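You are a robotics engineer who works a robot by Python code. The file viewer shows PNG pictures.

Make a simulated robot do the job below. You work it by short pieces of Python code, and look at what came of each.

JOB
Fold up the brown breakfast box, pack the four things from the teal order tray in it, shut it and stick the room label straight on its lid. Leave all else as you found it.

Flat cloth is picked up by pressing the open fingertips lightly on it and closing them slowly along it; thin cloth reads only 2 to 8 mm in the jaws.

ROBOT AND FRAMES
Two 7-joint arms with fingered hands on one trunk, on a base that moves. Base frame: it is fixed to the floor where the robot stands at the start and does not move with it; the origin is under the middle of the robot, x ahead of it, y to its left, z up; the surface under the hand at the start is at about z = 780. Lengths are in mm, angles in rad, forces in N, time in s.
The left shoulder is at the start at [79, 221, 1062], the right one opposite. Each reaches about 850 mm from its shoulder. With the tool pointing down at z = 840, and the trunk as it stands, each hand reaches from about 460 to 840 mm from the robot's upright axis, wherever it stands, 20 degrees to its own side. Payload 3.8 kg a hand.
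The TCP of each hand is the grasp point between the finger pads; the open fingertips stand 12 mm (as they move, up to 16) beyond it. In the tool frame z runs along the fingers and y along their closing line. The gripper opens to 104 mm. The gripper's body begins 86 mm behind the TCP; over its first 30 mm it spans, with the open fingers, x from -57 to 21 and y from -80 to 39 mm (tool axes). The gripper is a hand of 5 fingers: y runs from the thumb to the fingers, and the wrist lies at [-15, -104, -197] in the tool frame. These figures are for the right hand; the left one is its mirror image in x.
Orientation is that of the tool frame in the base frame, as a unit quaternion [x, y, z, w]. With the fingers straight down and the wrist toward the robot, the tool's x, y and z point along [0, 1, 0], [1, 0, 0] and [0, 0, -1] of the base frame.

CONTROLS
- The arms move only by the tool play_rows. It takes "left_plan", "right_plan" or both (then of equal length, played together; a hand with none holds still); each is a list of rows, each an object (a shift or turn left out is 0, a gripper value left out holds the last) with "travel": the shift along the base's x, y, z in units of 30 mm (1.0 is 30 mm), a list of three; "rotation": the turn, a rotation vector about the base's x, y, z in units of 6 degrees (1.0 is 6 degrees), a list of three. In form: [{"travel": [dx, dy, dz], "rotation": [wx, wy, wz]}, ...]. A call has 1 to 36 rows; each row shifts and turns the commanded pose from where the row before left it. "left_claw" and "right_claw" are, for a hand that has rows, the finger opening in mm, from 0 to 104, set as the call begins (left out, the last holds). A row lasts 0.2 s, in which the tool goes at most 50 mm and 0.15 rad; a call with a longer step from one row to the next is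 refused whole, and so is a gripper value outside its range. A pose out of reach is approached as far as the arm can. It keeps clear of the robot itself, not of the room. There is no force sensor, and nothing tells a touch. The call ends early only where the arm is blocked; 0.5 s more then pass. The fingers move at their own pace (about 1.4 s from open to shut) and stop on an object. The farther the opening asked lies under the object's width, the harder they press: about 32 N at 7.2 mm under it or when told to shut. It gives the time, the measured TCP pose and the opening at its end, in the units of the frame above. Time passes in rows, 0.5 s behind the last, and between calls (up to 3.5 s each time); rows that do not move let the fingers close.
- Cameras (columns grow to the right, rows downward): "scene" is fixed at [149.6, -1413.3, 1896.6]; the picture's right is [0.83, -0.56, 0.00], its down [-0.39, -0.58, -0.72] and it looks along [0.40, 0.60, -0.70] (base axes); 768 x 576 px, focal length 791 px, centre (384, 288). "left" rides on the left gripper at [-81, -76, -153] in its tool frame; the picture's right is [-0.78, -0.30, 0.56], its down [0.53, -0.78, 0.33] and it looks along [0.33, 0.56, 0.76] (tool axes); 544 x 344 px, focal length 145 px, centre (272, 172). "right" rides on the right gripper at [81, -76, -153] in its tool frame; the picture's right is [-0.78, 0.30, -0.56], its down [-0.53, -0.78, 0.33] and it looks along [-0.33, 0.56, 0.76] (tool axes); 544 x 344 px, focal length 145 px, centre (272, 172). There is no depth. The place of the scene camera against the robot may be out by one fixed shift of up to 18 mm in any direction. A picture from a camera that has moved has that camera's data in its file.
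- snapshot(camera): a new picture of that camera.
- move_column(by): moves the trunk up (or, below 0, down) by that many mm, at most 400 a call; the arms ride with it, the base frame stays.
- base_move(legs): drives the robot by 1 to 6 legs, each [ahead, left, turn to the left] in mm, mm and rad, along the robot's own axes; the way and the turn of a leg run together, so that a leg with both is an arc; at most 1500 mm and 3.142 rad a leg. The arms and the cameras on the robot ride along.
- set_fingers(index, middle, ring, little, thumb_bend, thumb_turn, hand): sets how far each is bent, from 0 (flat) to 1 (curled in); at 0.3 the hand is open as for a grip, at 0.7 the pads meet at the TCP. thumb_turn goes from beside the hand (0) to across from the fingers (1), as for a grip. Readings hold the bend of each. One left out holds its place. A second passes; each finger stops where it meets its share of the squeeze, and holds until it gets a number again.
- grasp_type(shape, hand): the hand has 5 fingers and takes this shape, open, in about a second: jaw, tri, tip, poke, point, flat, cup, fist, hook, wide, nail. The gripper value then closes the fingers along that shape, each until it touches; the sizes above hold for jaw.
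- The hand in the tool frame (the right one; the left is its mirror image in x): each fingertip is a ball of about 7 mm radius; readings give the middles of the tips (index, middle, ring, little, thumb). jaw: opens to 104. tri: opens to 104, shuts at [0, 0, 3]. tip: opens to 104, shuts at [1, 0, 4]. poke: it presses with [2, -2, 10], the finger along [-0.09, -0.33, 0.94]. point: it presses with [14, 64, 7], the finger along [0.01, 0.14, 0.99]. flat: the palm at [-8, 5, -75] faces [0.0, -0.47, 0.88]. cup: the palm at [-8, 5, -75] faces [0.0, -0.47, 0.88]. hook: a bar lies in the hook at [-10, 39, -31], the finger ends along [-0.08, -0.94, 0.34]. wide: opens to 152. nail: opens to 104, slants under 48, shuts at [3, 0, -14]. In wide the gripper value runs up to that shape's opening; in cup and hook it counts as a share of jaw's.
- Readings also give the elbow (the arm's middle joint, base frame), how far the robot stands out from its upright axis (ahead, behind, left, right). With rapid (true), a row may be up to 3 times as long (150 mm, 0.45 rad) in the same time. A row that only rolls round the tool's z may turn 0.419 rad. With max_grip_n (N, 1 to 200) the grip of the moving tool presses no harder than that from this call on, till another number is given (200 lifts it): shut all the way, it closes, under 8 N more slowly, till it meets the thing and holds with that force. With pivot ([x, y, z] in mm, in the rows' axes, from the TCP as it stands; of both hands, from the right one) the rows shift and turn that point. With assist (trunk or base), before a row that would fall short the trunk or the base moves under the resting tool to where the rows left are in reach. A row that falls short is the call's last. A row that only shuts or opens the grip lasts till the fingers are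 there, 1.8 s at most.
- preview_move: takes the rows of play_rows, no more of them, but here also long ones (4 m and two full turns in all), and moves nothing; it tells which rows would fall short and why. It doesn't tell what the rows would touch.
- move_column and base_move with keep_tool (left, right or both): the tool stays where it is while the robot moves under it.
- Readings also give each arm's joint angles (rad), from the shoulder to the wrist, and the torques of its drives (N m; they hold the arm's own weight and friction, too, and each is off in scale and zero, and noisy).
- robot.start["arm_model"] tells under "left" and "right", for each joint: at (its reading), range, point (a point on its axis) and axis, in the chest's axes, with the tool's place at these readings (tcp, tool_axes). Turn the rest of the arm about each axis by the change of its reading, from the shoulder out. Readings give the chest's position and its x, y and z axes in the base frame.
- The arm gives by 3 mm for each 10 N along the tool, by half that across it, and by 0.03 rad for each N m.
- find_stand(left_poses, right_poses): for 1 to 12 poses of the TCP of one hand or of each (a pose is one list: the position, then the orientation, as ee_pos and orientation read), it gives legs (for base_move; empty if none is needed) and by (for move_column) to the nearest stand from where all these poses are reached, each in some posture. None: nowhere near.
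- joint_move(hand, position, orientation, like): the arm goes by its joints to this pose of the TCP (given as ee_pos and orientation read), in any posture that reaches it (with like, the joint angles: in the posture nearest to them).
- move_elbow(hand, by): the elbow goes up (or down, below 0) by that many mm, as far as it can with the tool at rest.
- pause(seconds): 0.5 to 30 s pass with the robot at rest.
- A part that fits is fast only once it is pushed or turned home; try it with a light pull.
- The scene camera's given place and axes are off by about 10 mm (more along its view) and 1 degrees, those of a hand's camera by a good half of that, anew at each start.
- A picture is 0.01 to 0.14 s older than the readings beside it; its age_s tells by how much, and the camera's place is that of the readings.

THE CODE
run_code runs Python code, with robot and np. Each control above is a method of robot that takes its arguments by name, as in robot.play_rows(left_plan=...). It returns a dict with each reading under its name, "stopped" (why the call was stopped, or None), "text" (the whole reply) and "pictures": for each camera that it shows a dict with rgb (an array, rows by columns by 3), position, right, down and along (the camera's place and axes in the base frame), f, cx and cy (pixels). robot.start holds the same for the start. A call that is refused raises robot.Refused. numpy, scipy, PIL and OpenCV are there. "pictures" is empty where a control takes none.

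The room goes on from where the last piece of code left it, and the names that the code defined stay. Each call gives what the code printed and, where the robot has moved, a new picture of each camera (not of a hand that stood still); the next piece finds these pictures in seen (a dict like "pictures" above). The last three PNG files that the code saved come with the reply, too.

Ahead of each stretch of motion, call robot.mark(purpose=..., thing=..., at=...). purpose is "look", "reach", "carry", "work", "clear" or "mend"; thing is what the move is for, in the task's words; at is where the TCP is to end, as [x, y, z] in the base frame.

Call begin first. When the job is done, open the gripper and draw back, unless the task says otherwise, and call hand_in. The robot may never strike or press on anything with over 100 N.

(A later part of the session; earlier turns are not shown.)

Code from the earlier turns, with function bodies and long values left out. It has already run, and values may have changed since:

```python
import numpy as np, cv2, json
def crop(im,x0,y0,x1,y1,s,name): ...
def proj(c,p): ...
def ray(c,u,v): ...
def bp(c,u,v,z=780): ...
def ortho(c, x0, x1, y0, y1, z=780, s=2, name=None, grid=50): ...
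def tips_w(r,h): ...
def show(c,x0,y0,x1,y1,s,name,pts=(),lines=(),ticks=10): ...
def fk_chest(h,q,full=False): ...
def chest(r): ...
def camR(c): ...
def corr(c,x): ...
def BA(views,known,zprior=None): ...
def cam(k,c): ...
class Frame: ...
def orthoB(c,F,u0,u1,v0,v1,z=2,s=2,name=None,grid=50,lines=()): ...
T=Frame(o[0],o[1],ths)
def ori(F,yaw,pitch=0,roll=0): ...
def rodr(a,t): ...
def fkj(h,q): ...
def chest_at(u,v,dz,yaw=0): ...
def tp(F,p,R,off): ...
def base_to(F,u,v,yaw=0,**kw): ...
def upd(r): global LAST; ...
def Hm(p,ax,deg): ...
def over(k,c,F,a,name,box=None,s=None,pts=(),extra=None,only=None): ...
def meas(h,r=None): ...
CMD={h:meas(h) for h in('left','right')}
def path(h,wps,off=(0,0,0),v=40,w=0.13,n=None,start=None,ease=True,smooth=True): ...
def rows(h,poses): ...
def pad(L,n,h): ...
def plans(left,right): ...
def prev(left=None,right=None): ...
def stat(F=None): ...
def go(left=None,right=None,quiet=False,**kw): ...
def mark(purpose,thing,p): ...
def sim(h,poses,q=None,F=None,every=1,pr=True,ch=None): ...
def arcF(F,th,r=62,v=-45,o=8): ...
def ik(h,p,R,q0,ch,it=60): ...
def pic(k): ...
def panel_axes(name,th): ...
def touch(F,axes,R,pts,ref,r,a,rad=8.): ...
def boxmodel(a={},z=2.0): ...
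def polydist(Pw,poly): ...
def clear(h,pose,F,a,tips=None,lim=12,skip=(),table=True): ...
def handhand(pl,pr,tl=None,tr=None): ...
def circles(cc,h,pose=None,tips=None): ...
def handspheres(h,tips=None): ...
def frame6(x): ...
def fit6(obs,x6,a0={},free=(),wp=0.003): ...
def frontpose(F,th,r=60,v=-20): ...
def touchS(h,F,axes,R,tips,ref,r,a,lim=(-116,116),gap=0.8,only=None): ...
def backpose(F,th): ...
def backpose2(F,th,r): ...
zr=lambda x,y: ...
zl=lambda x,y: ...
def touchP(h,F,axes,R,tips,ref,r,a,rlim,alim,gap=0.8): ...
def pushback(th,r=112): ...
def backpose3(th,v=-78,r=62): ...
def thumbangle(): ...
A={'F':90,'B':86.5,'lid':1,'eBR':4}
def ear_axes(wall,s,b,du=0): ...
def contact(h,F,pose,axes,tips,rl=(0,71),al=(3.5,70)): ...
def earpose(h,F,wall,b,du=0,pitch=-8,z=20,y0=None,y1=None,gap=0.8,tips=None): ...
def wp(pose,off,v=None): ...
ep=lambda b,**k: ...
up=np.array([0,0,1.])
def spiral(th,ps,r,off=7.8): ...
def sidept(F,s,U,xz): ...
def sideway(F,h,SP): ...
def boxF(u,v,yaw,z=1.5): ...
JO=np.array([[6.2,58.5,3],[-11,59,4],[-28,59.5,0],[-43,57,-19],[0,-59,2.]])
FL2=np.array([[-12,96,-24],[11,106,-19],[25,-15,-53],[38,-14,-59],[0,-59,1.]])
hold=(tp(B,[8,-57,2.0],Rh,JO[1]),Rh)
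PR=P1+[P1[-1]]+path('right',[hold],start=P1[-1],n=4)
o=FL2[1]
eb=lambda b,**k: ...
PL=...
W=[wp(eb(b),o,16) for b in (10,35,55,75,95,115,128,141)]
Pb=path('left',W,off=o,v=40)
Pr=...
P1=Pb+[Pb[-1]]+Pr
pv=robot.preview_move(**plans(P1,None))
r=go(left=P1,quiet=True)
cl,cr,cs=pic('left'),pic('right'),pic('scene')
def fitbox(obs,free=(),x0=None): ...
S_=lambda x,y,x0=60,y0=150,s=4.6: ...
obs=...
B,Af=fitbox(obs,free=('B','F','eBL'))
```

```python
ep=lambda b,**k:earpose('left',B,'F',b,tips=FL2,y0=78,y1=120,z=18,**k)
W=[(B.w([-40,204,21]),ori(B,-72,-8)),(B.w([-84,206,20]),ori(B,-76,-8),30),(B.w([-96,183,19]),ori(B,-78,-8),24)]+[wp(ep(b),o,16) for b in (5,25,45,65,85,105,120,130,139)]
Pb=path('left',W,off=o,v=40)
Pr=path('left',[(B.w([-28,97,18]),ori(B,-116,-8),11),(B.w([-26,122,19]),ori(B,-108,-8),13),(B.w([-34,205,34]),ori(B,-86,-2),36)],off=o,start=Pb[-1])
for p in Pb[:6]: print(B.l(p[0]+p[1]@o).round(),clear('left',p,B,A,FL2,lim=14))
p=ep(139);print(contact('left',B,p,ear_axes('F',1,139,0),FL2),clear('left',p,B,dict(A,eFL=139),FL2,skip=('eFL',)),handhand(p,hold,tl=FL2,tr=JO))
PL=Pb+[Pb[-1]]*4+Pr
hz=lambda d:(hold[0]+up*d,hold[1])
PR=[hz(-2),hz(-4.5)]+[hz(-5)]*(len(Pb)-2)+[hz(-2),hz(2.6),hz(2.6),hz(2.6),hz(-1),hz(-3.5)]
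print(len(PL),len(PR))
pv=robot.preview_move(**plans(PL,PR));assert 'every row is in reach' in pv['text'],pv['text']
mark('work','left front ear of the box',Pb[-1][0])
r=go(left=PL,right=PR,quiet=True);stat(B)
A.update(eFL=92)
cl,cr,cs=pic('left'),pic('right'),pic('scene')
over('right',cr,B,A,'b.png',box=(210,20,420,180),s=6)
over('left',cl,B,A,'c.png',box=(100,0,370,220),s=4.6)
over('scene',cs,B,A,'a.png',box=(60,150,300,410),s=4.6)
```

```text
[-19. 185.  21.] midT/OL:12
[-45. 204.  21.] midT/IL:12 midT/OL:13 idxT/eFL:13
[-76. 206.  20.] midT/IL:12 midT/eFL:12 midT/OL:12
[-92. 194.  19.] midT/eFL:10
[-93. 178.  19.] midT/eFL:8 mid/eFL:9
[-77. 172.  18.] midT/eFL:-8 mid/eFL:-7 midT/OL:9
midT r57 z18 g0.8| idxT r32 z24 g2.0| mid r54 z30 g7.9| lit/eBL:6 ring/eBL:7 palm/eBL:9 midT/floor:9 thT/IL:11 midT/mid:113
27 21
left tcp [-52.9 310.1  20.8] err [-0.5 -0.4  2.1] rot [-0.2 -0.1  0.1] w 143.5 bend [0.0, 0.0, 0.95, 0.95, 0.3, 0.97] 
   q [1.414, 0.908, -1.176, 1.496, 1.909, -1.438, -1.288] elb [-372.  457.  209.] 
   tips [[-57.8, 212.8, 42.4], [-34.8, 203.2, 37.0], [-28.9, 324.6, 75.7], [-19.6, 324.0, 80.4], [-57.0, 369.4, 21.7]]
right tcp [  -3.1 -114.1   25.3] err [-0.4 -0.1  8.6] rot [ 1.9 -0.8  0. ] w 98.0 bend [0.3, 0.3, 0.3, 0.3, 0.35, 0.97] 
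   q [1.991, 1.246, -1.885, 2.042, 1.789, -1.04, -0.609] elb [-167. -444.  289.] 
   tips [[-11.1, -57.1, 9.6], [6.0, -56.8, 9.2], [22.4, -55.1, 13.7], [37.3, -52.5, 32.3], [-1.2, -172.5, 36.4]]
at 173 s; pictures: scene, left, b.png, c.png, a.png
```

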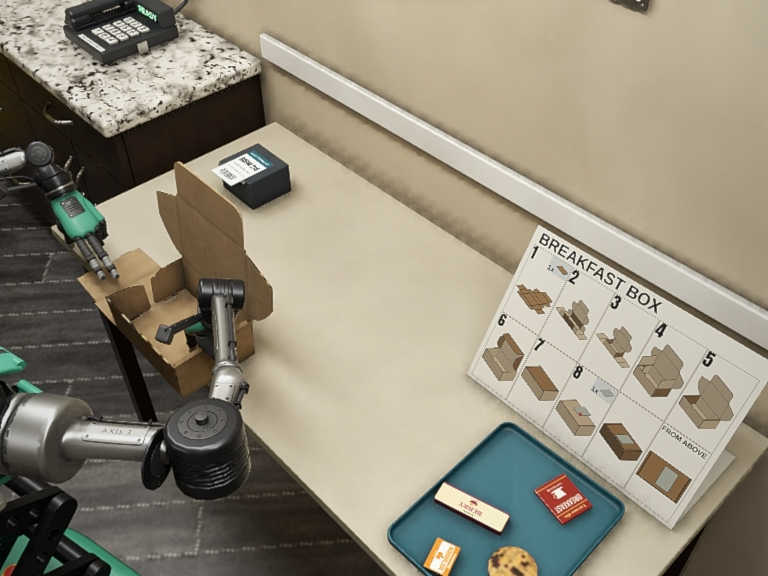

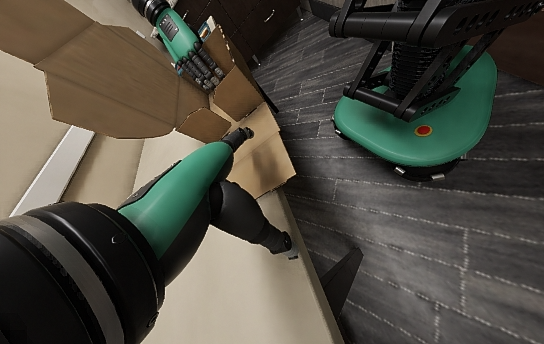

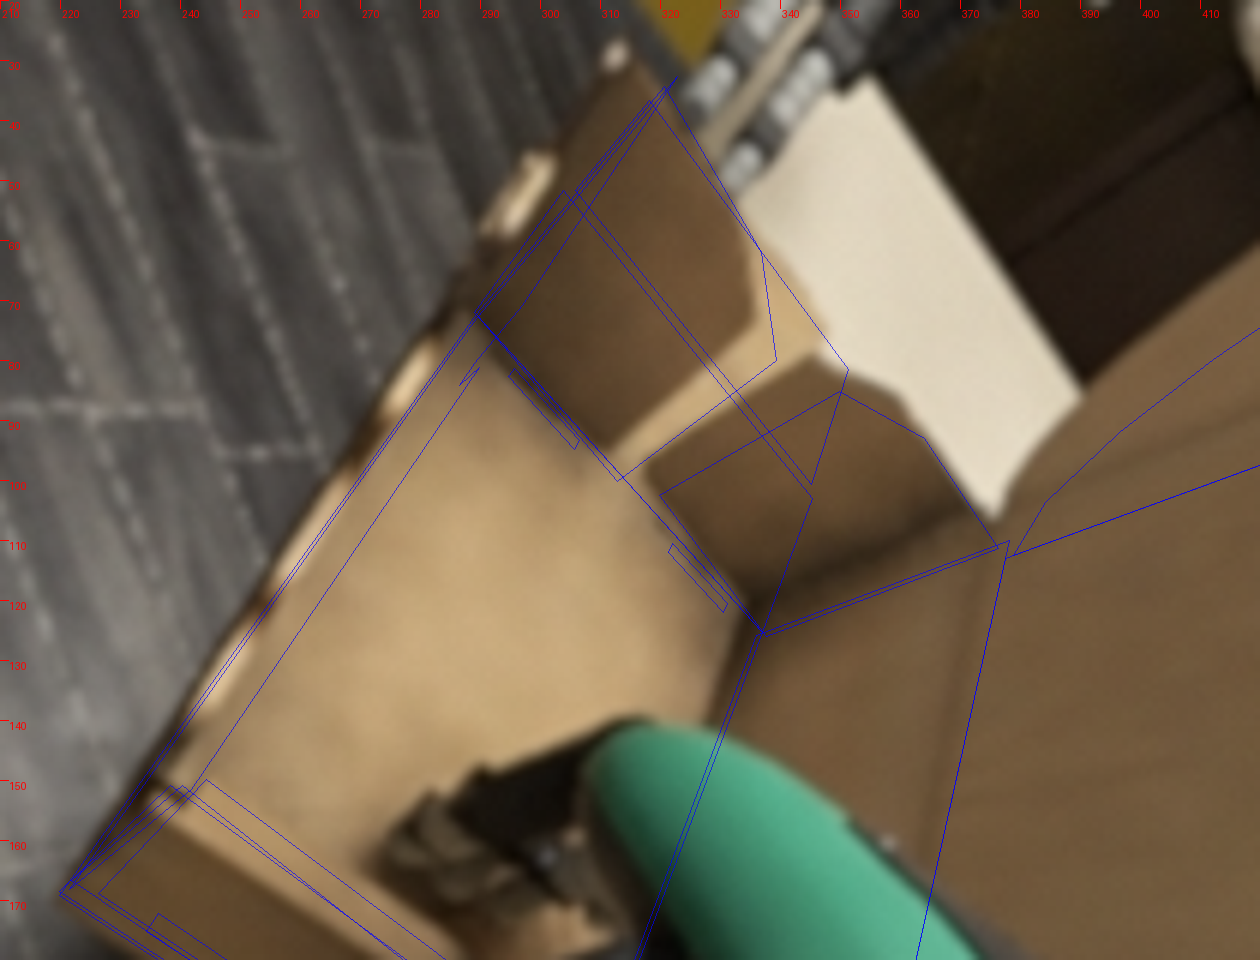

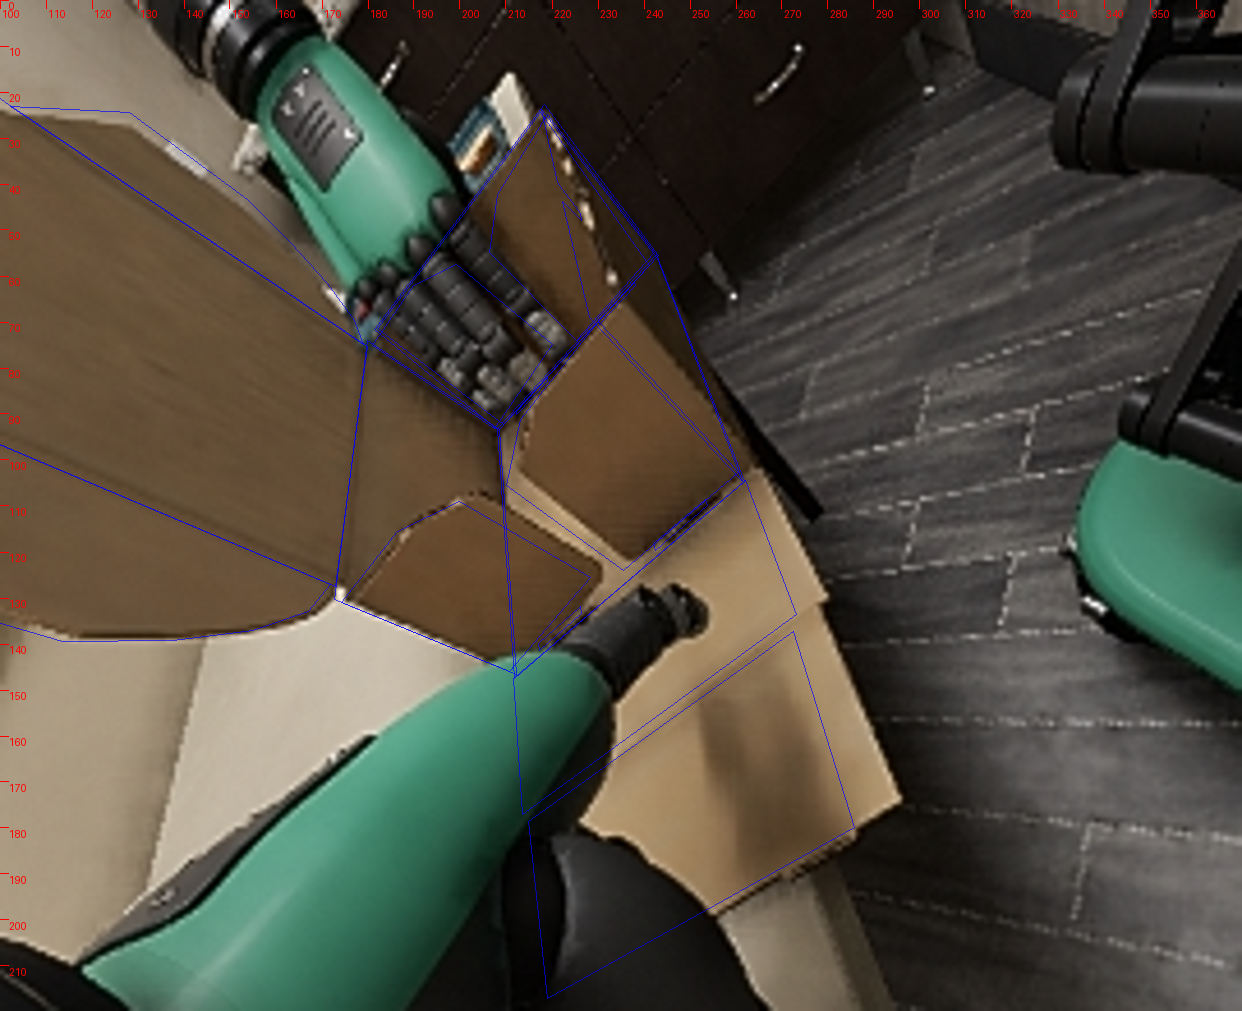

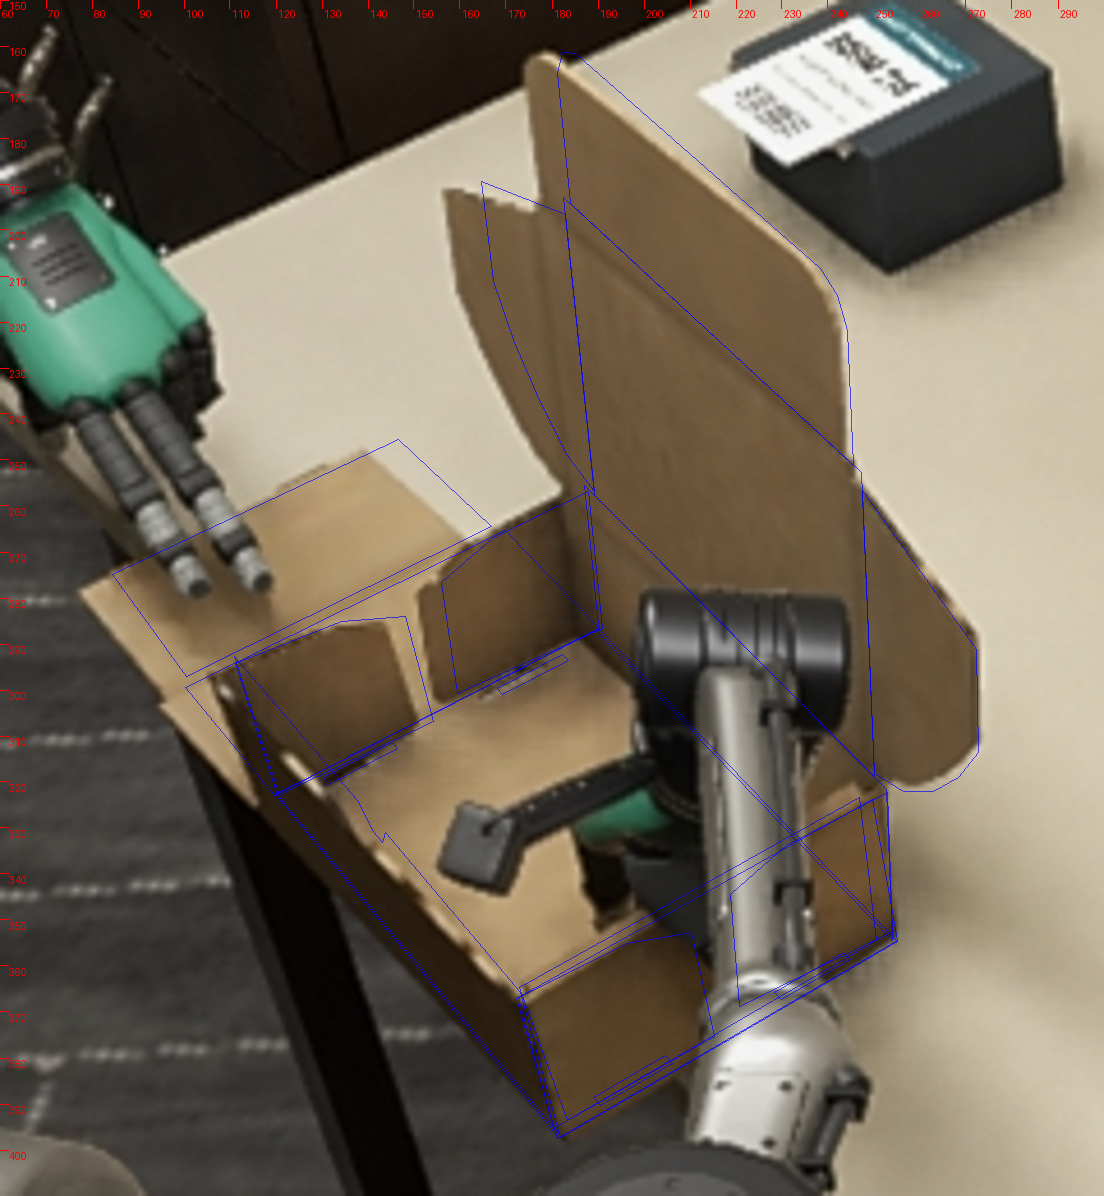

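```python
obs=[('scene',cs,'IL',1,S_(78,591)),('scene',cs,'IL',2,S_(367,451)),('scene',cs,'floor',3,S_(565,1140)),('scene',cs,'floor',2,S_(896,936)),('scene',cs,'dL',5,S_(441,189)),('scene',cs,'eFL',2,S_(385,622)),('scene',cs,'eBL',2,S_(418,586)),('scene',cs,'OL',1,S_(159,708)),
('left',cl,'OL',1,S_(829,600,100,0)),('left',cl,'IL',1,S_(902,801,100,0)),('left',cl,'eFL',1,S_(630,560,100,0)),('left',cl,'eFL',2,S_(516,470,100,0)),('left',cl,'eBL',1,S_(603,568,100,0)),('left',cl,'eBL',2,S_(470,492,100,0)),('left',cl,'floor',0,S_(760,468,100,0)),
('right',cr,'eBL',1,S_(643,465,210,20,6)),('right',cr,'eBL',2,S_(812,353,210,20,6)),('right',cr,'eFL',2,S_(757,322,210,20,6)),('right',cr,'eFL',1,S_(603,452,210,20,6))]
B,Af=fitbox(obs,free=('B','F','eBL','eFL'));B18=B;A.update(Af)
for V_,U_ in((288,-70.5),(260,-71.7)): print(V_,T.l(B.w([U_,V_,0])).round(1))
HL=np.array([[-10,85,-12],[10.5,91.5,-7],[30,86,-13],[50,70,-29],[-4,-6.5,2.6]])
Rl=ori(B,-52,20,8)
SP=[(0,0,92,12,-60,52,20,-8,12),(0,0,75,12,-57,52,20,-8,12),(8,7,72,7.8,-56,54,20,-7,14),(22,21,64,7.8,-50,62,20,-4,20),(42,41,54,7.8,-32,74,21,0,22),(65,43,52,7.8,-12,84,23,0,22),(88,45,54,7.8,0,90,25,0,18),(90,65,63,7.8,3,90,25,0,12),(90,90,70,7.8,3,90,25,0,12)]
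WS=sideway(B,'left',SP)
for (th,ps,*_),w in zip(SP,WS):
    p=(w[0]-w[1]@HL[1],w[1]);print(th,ps,B.l(w[0]).round(),'thumb',B.l(p[0]+p[1]@HL[4]).round(),clear('left',p,B,dict(A,OL=th,IL=ps),HL,lim=10),handhand(p,hold,tl=HL,tr=JO))
pre=(tp(B,[-72,314,10],Rl,HL[1]),Rl);Rm=ori(B,-68,8,3)
PL=path('left',[(tp(B,[-62,272,42],Rm,HL[1]),Rm),pre],v=45,w=0.14)
for p in PL: print(B.l(p[0]).round(),clear('left',p,B,A,FL2,lim=14))
PS=path('left',WS,off=HL[1],start=pre);print(len(PL),len(PS))
pv=robot.preview_move(**plans(PL+PS,None));print(pv['text'][:300])
```

```text
u v yaw z pitch roll [30.7  9.5 -0.8  1.6 -0.6 -0.1] {'F': 89.6, 'B': 84.1, 'lid': 0.0, 'eBR': 90.0, 'eFR': 90.0, 'OR': 90.0, 'IR': 180.0, 'eBL': 90.8, 'eFL': 91.5} res [ 0.5  0.6 -1.1 -0.5 -0.4 -0.  -1.  -1.1  0.3 -0.4 -1.4  0.3 -0.5  0.6  0.4 -0.7 -1.  -1.5 -0.3 -0.2  1.2  0.2  1.3 -0.3  0.5  0.7  1.1  0.1  0.2 -0.1  0.5
  0.8  1.7  0.7  0.4  0.2  0.4  0.8]
288 [-35.6 298.5   1.5]
260 [-37.3 270.5   1.5]
0 0 [-60. 299. -11.] thumb [-125.  360.  -55.] midT/IL:8 idxT/IL:8 mid/IL:9 idxT/mid:336
0 0 [-57. 282. -11.] thumb [-122.  343.  -55.] mid/IL:-7 midT/IL:4 ringT/IL:5 ringT/table:5 idxT/IL:6 idx/IL:7 ring/IL:10 idxT/mid:319
8 7 [-56. 278.  25.] thumb [-119.  341.  -19.] mid/IL:-7 midT/IL:0 idxT/IL:1 ringT/IL:3 idx/IL:5 ring/IL:10 idxT/mid:312
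22 21 [-50. 252.  73.] thumb [-104.  324.   30.] mid/IL:-3 idxT/IL:-3 idx/IL:-0 midT/IL:0 ringT/IL:7 ring/IL:8 midT/mid:289
42 41 [-32. 197. 115.] thumb [-70. 277.  70.] midT/IL:0 idxT/IL:2 mid/IL:7 midT/mid:238
65 43 [-12. 145. 134.] thumb [-35. 229.  87.] midT/IL:0 idxT/IL:6 midT/mid:192
88 45 [ -0.  88. 134.] thumb [-15. 172.  84.] midT/IL:0 idxT/IL:7 ringT/IL:8 midT/mid:139
90 65 [  3.  61. 123.] thumb [-12. 146.  73.] midT/IL:0 idxT/IL:5 ringT/IL:6 midT/mid:109
90 90 [ 3. 44. 96.] thumb [-11. 129.  46.] midT/IL:0 thT/OL:2 idxT/IL:2 ringT/IL:3 thT/eFL:6 idx/IL:8 mid/IL:10 midT/mid:83
[-50. 318.  20.] 
[-76. 333.  21.] 
[-96. 345.  22.] 
[-110.  355.   20.] 
[-121.  364.    7.] 
[-129.  371.  -16.] 
[-131.  374.  -29.] 
7 25
every row is in reach
left fingertips at the last pose, as now bent (base frame): [[365.0, -335.0, 897.0], [389.0, -343.0, 897.0], [385.0, -218.0, 876.0], [394.0, -216.0, 881.0], [358.0, -204.0, 807.0]]
at 175 s; pictures: scene
```

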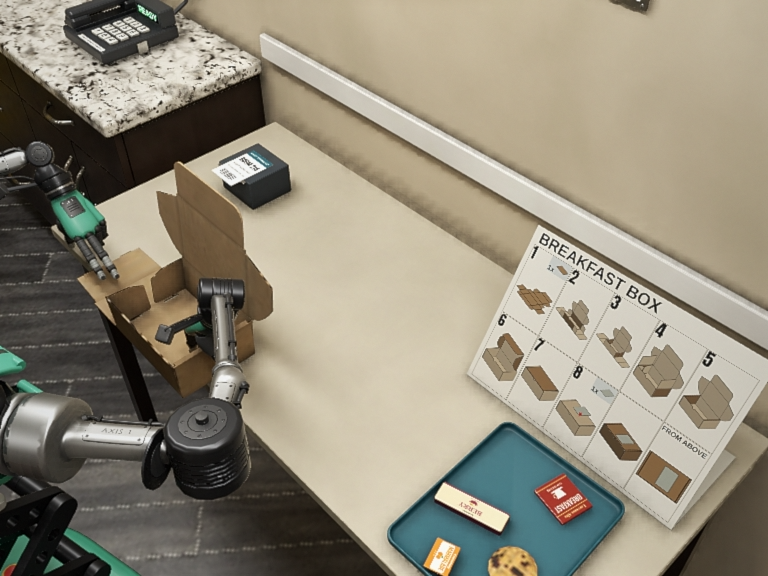

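```python
mark('reach','left side panel of the box',pre[0])
r=go(left=PL,quiet=True,max_grip_n=200)
r=upd(robot.set_fingers(hand='left',index=0.1,middle=0.1,ring=0.1,little=0.1,thumb_bend=0.7));print(r['left_fingertips'],r['left_bend'])
PS=path('left',WS[:-1],off=HL[1]);print(len(PS))
mark('work','left side wall of the box',PS[-1][0])
r=go(left=PS,quiet=True);stat(B);print(r['left_fingertips'])
A.update(OL=90,IL=62,eFL=90,eBL=90)
cl,cr,cs=pic('left'),pic('right'),pic('scene')
over('right',cr,B,A,'b.png',box=(210,0,440,180),s=5.6)
over('left',cl,B,A,'c.png',box=(100,50,400,270),s=4.4)
over('scene',cs,B,A,'a.png',box=(60,150,300,410),s=4.6)
```

```text
[[-10.0, 86.0, -13.0], [10.6, 92.2, -7.1], [26.6, 5.3, -17.2], [39.1, 5.0, -29.5], [-6.5, -8.6, 2.8]] [0.09, 0.1, 0.75, 0.76, 0.69, 0.97]
22
left tcp [ -5.7 141.5  79.5] err [1.8 0.6 1.8] rot [-0.3 -0.1 -0.1] w 101.3 bend [0.01, 0.1, 0.1, 0.1, 0.8, 1.0] 
   q [1.4, 0.693, -1.169, 1.464, 2.258, -1.234, -1.279] elb [-296.  434.  194.] 
   tips [[-18.4, 65.9, 139.0], [4.8, 62.3, 126.7], [25.1, 69.2, 127.2], [42.9, 90.4, 135.0], [-10.3, 156.2, 65.8]]
right tcp [  -3.1 -117.4   25.6] err [ 0.2 -1.6  8.9] rot [ 1.5 -1.2 -0.5] w 97.6 bend [0.3, 0.31, 0.3, 0.3, 0.35, 0.97] 
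   q [1.991, 1.248, -1.888, 2.04, 1.777, -1.04, -0.599] elb [-181. -440.  291.] 
   tips [[-8.2, -60.2, 9.5], [9.2, -61.9, 9.6], [25.4, -59.9, 13.8], [40.3, -57.9, 32.5], [-4.2, -175.7, 37.1]]
[[-12.4, 93.8, -21.5], [10.8, 91.8, -8.9], [31.0, 85.7, -12.3], [48.8, 69.8, -28.4], [-4.6, -19.1, 6.1]]
at 183 s; pictures: scene, right, left, b.png, c.png, a.png
```

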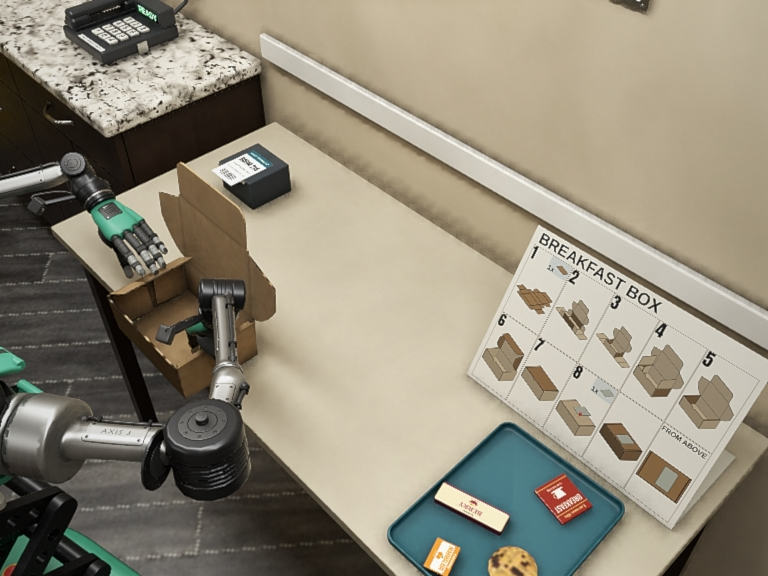

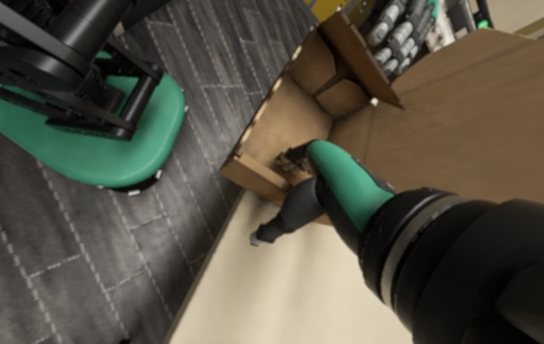

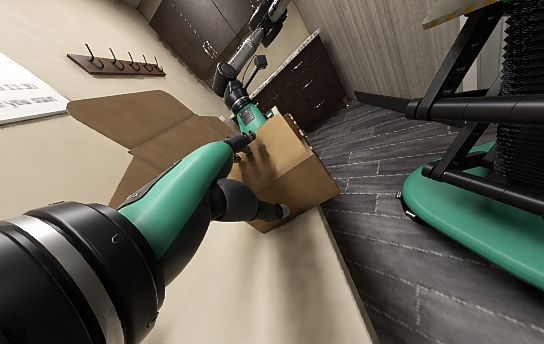

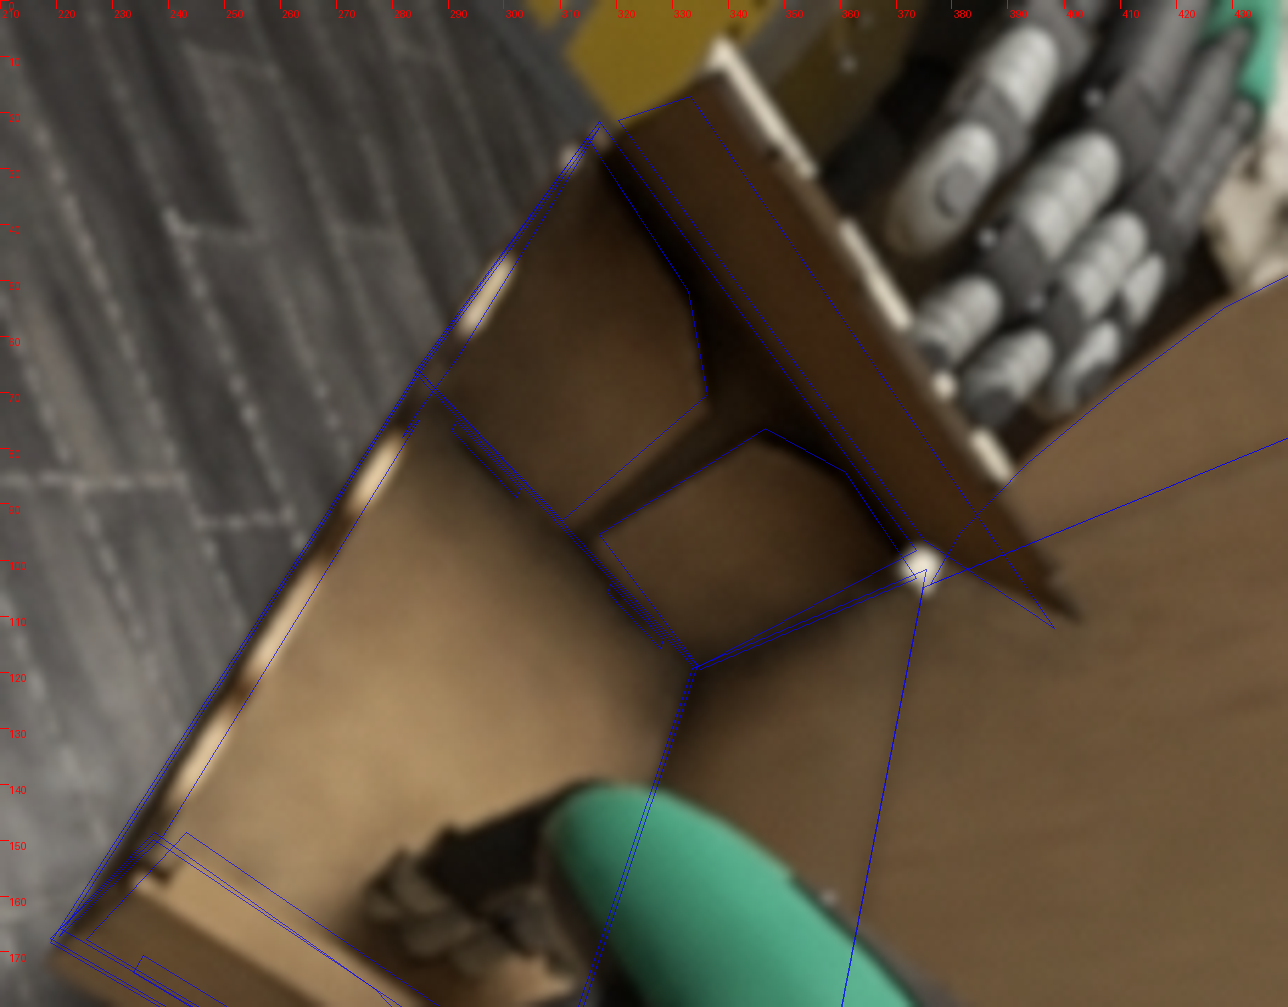

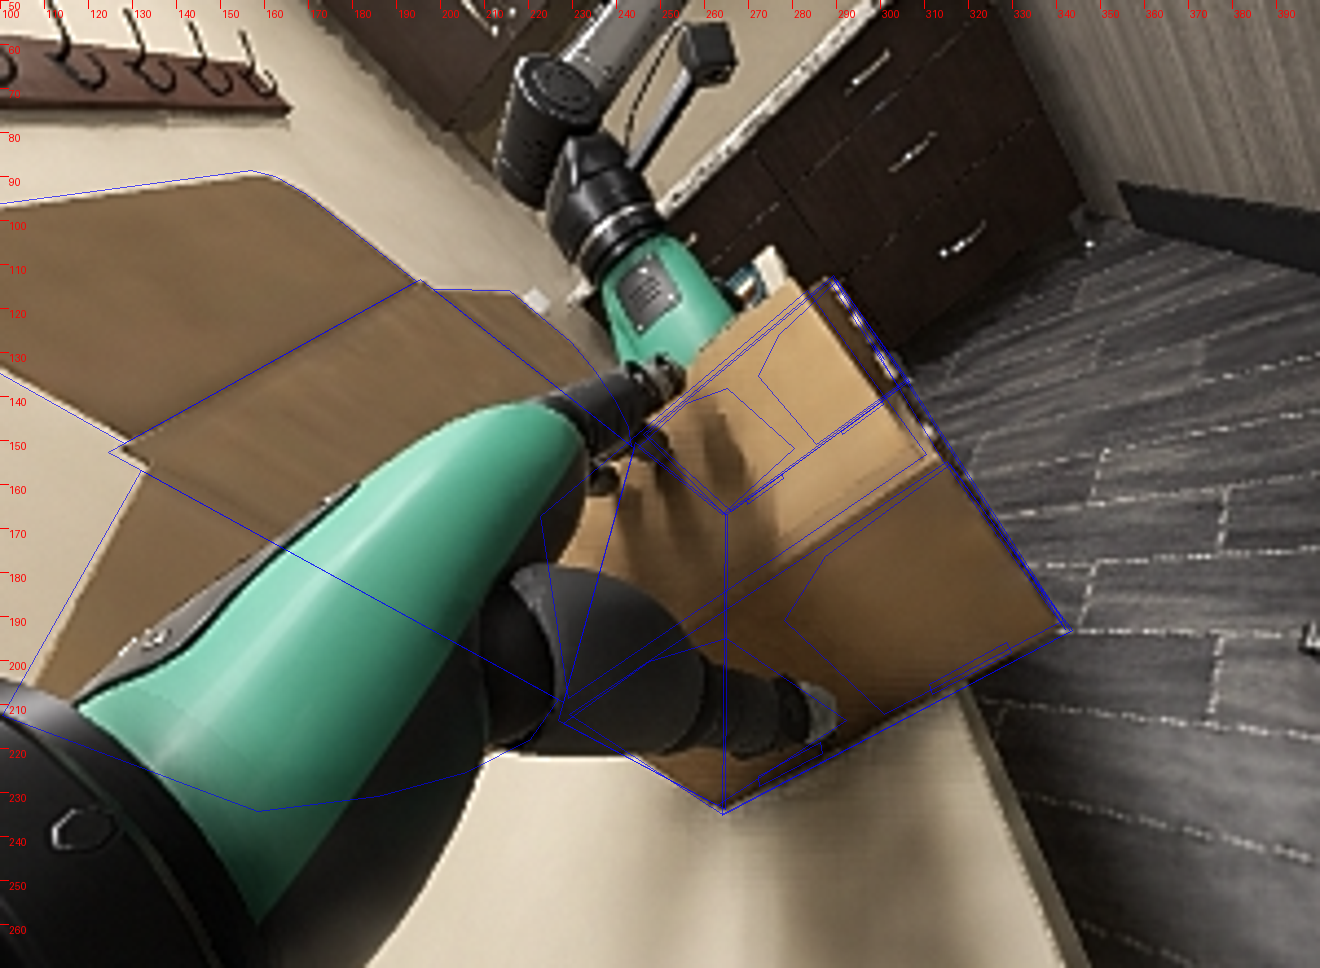

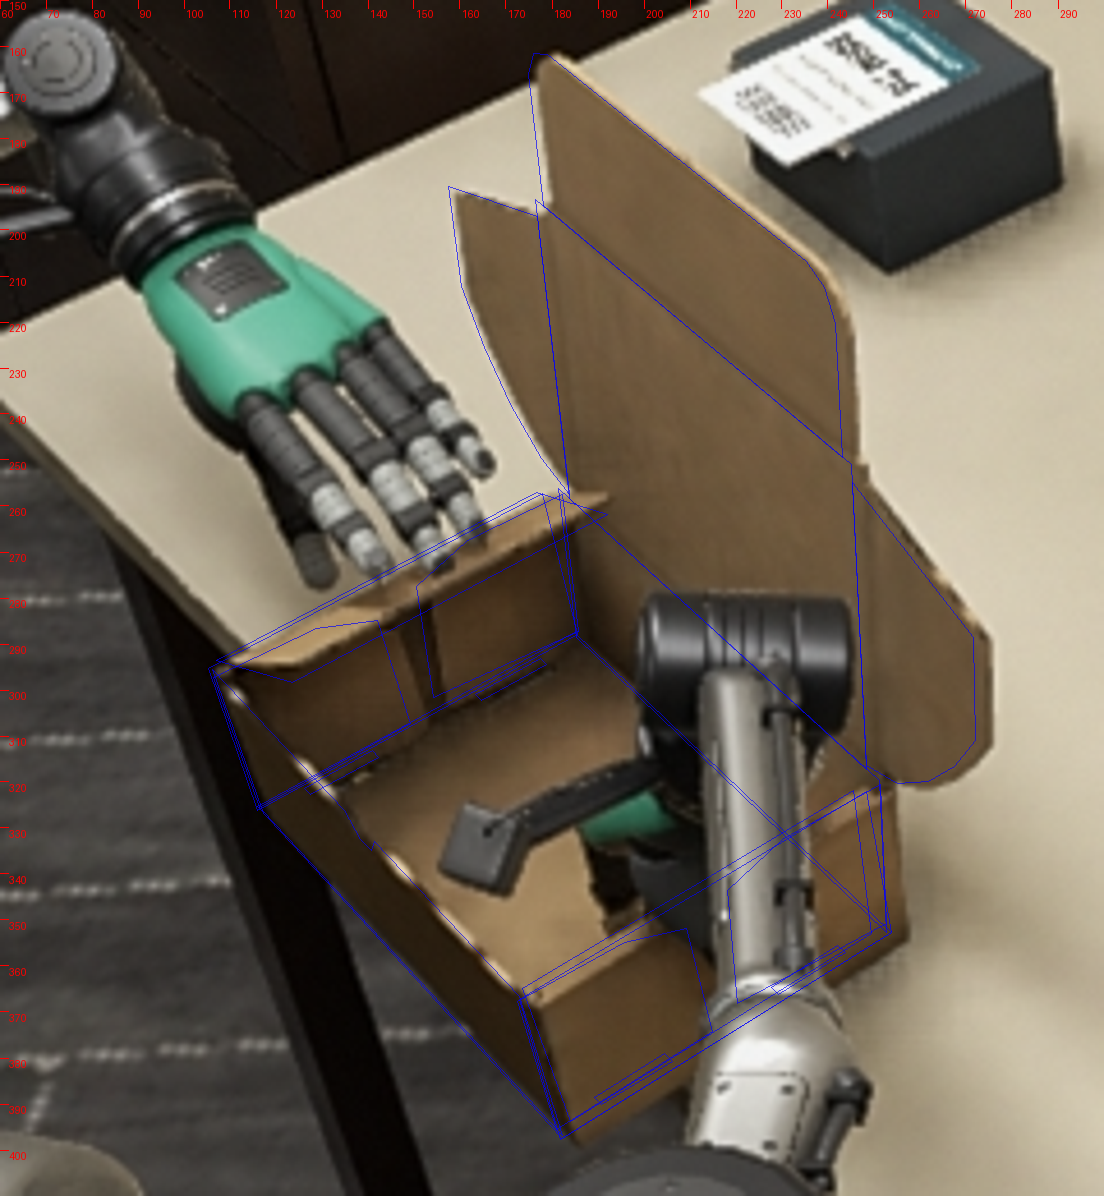

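```python
obs=[('scene',cs,'floor',3,S_(574,1146)),('scene',cs,'floor',2,S_(905,940)),('scene',cs,'dL',5,S_(451,192)),('scene',cs,'floor',0,S_(262,808)),
('left',cl,'floor',0,S_(1068,631,100,50,4.4)),('left',cl,'floor',1,S_(722,806,100,50,4.4)),('left',cl,'OL',1,S_(945,452,100,50,4.4)),
('right',cr,'eBL',1,S_(594,538,210,0,5.6)),('right',cr,'eBL',2,S_(762,432,210,0,5.6)),('right',cr,'eFL',2,S_(710,408,210,0,5.6))]
B,Af=fitbox(obs,free=('B',));B19=B;A.update(Af);stat(B)
JL=np.array([[-6,58.5,3],[10.5,59,4],[27,59.5,1],[43,57,-19],[-5,-7,2.7]])
Rj=ori(B,-90,25)
tcp=tp(B,[-12,118+8.5,68],Rj,JL[4])
print('mid now-shape',B.l(tcp+Rj@HL[1]).round(1),'jaw',B.l(tcp+Rj@JL[1]).round(1),'from',B.l(CMD['left'][0]+Rj@HL[1]).round(1))
P1=path('left',[(tcp,Rj)],v=12);print(len(P1))
mark('work','left inner panel of the box',tcp)
r=go(left=P1,quiet=True)
r=upd(robot.set_fingers(hand='left',index=0.3,middle=0.3,ring=0.3,little=0.3,thumb_bend=0.7));print(r['left_fingertips'],r['left_bend']);stat(B)
A.update(IL=85)
cl,cr,cs=pic('left'),pic('right'),pic('scene')
over('right',cr,B,A,'b.png',box=(210,0,440,180),s=5.6)
over('left',cl,B,A,'c.png',box=(100,50,400,270),s=4.4)
over('scene',cs,B,A,'a.png',box=(60,150,300,410),s=4.6)
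```

```text
u v yaw z pitch roll [31.8  6.8 -0.4 -0.4 -0.3  1.1] {'F': 89.6, 'B': 84.4, 'lid': 0.0, 'eBR': 90.0, 'eFR': 90.0, 'OR': 90.0, 'IR': 180.0, 'eBL': 90.0, 'eFL': 90.0, 'OL': 90.0, 'IL': 62.0} res [-0.   0.5 -1.1 -0.1 -0.2 -0.1 -0.1  0.6 -0.5 -1.2 -0.3  0.9 -0.4  0.5  0.6  0.3  0.   0.6 -0.8 -1.1]
left tcp [ -5.8 144.2  79.5] err [1.8 0.6 1.8] rot [-0.3 -0.1 -0.1] w 101.3 bend [0.01, 0.1, 0.1, 0.1, 0.8, 1.0] 
   q [1.4, 0.693, -1.169, 1.464, 2.258, -1.234, -1.279] elb [-294.  438.  194.] 
   tips [[-19.0, 68.7, 139.0], [4.2, 64.9, 126.7], [24.4, 71.7, 127.2], [42.4, 92.8, 135.0], [-10.3, 159.0, 65.8]]
right tcp [  -5.1 -114.7   25.6] err [ 0.2 -1.6  8.9] rot [ 1.5 -1.2 -0.5] w 97.6 bend [0.3, 0.31, 0.3, 0.3, 0.35, 0.97] 
   q [1.991, 1.248, -1.888, 2.04, 1.777, -1.04, -0.599] elb [-186. -436.  291.] 
   tips [[-9.7, -57.4, 9.5], [7.7, -59.3, 9.6], [23.8, -57.4, 13.8], [38.8, -55.5, 32.5], [-6.6, -173.0, 37.1]]
mid now-shape [  3.5  41.3 118.4] jaw [ 3.5 66.1 94.7] from [  2.9  63.7 122.8]
3
[[-6.2, 57.8, 2.7], [10.9, 60.3, 4.2], [28.2, 64.8, -2.0], [43.0, 56.2, -18.3], [-5.6, -14.8, 5.1]] [0.31, 0.3, 0.26, 0.32, 0.7, 0.98]
left tcp [ -6.6 121.1  74.1] err [ 0.4 -0.2  0.7] rot [-0.2 -0.1 -0.2] w 57.9 bend [0.31, 0.3, 0.26, 0.32, 0.7, 0.98] 
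   q [1.389, 0.661, -1.176, 1.489, 2.227, -1.183, -1.243] elb [-292.  429.  189.] 
   tips [[-13.0, 67.7, 96.2], [4.1, 64.7, 96.0], [21.4, 63.2, 103.5], [36.2, 77.9, 114.7], [-12.1, 132.3, 63.2]]
right tcp [  -5.2 -114.3   26. ] err [ 0.1 -1.2  9.3] rot [ 1.8 -1.1 -0.3] w 97.6 bend [0.3, 0.29, 0.3, 0.3, 0.35, 0.97] 
   q [1.99, 1.246, -1.887, 2.04, 1.78, -1.035, -0.602] elb [-188. -437.  295.] 
   tips [[-10.1, -56.9, 10.3], [7.1, -55.3, 9.2], [23.5, -56.7, 14.5], [38.5, -54.9, 33.2], [-6.5, -172.7, 37.1]]
at 187 s; pictures: scene, right, left, b.png, c.png, a.png
```

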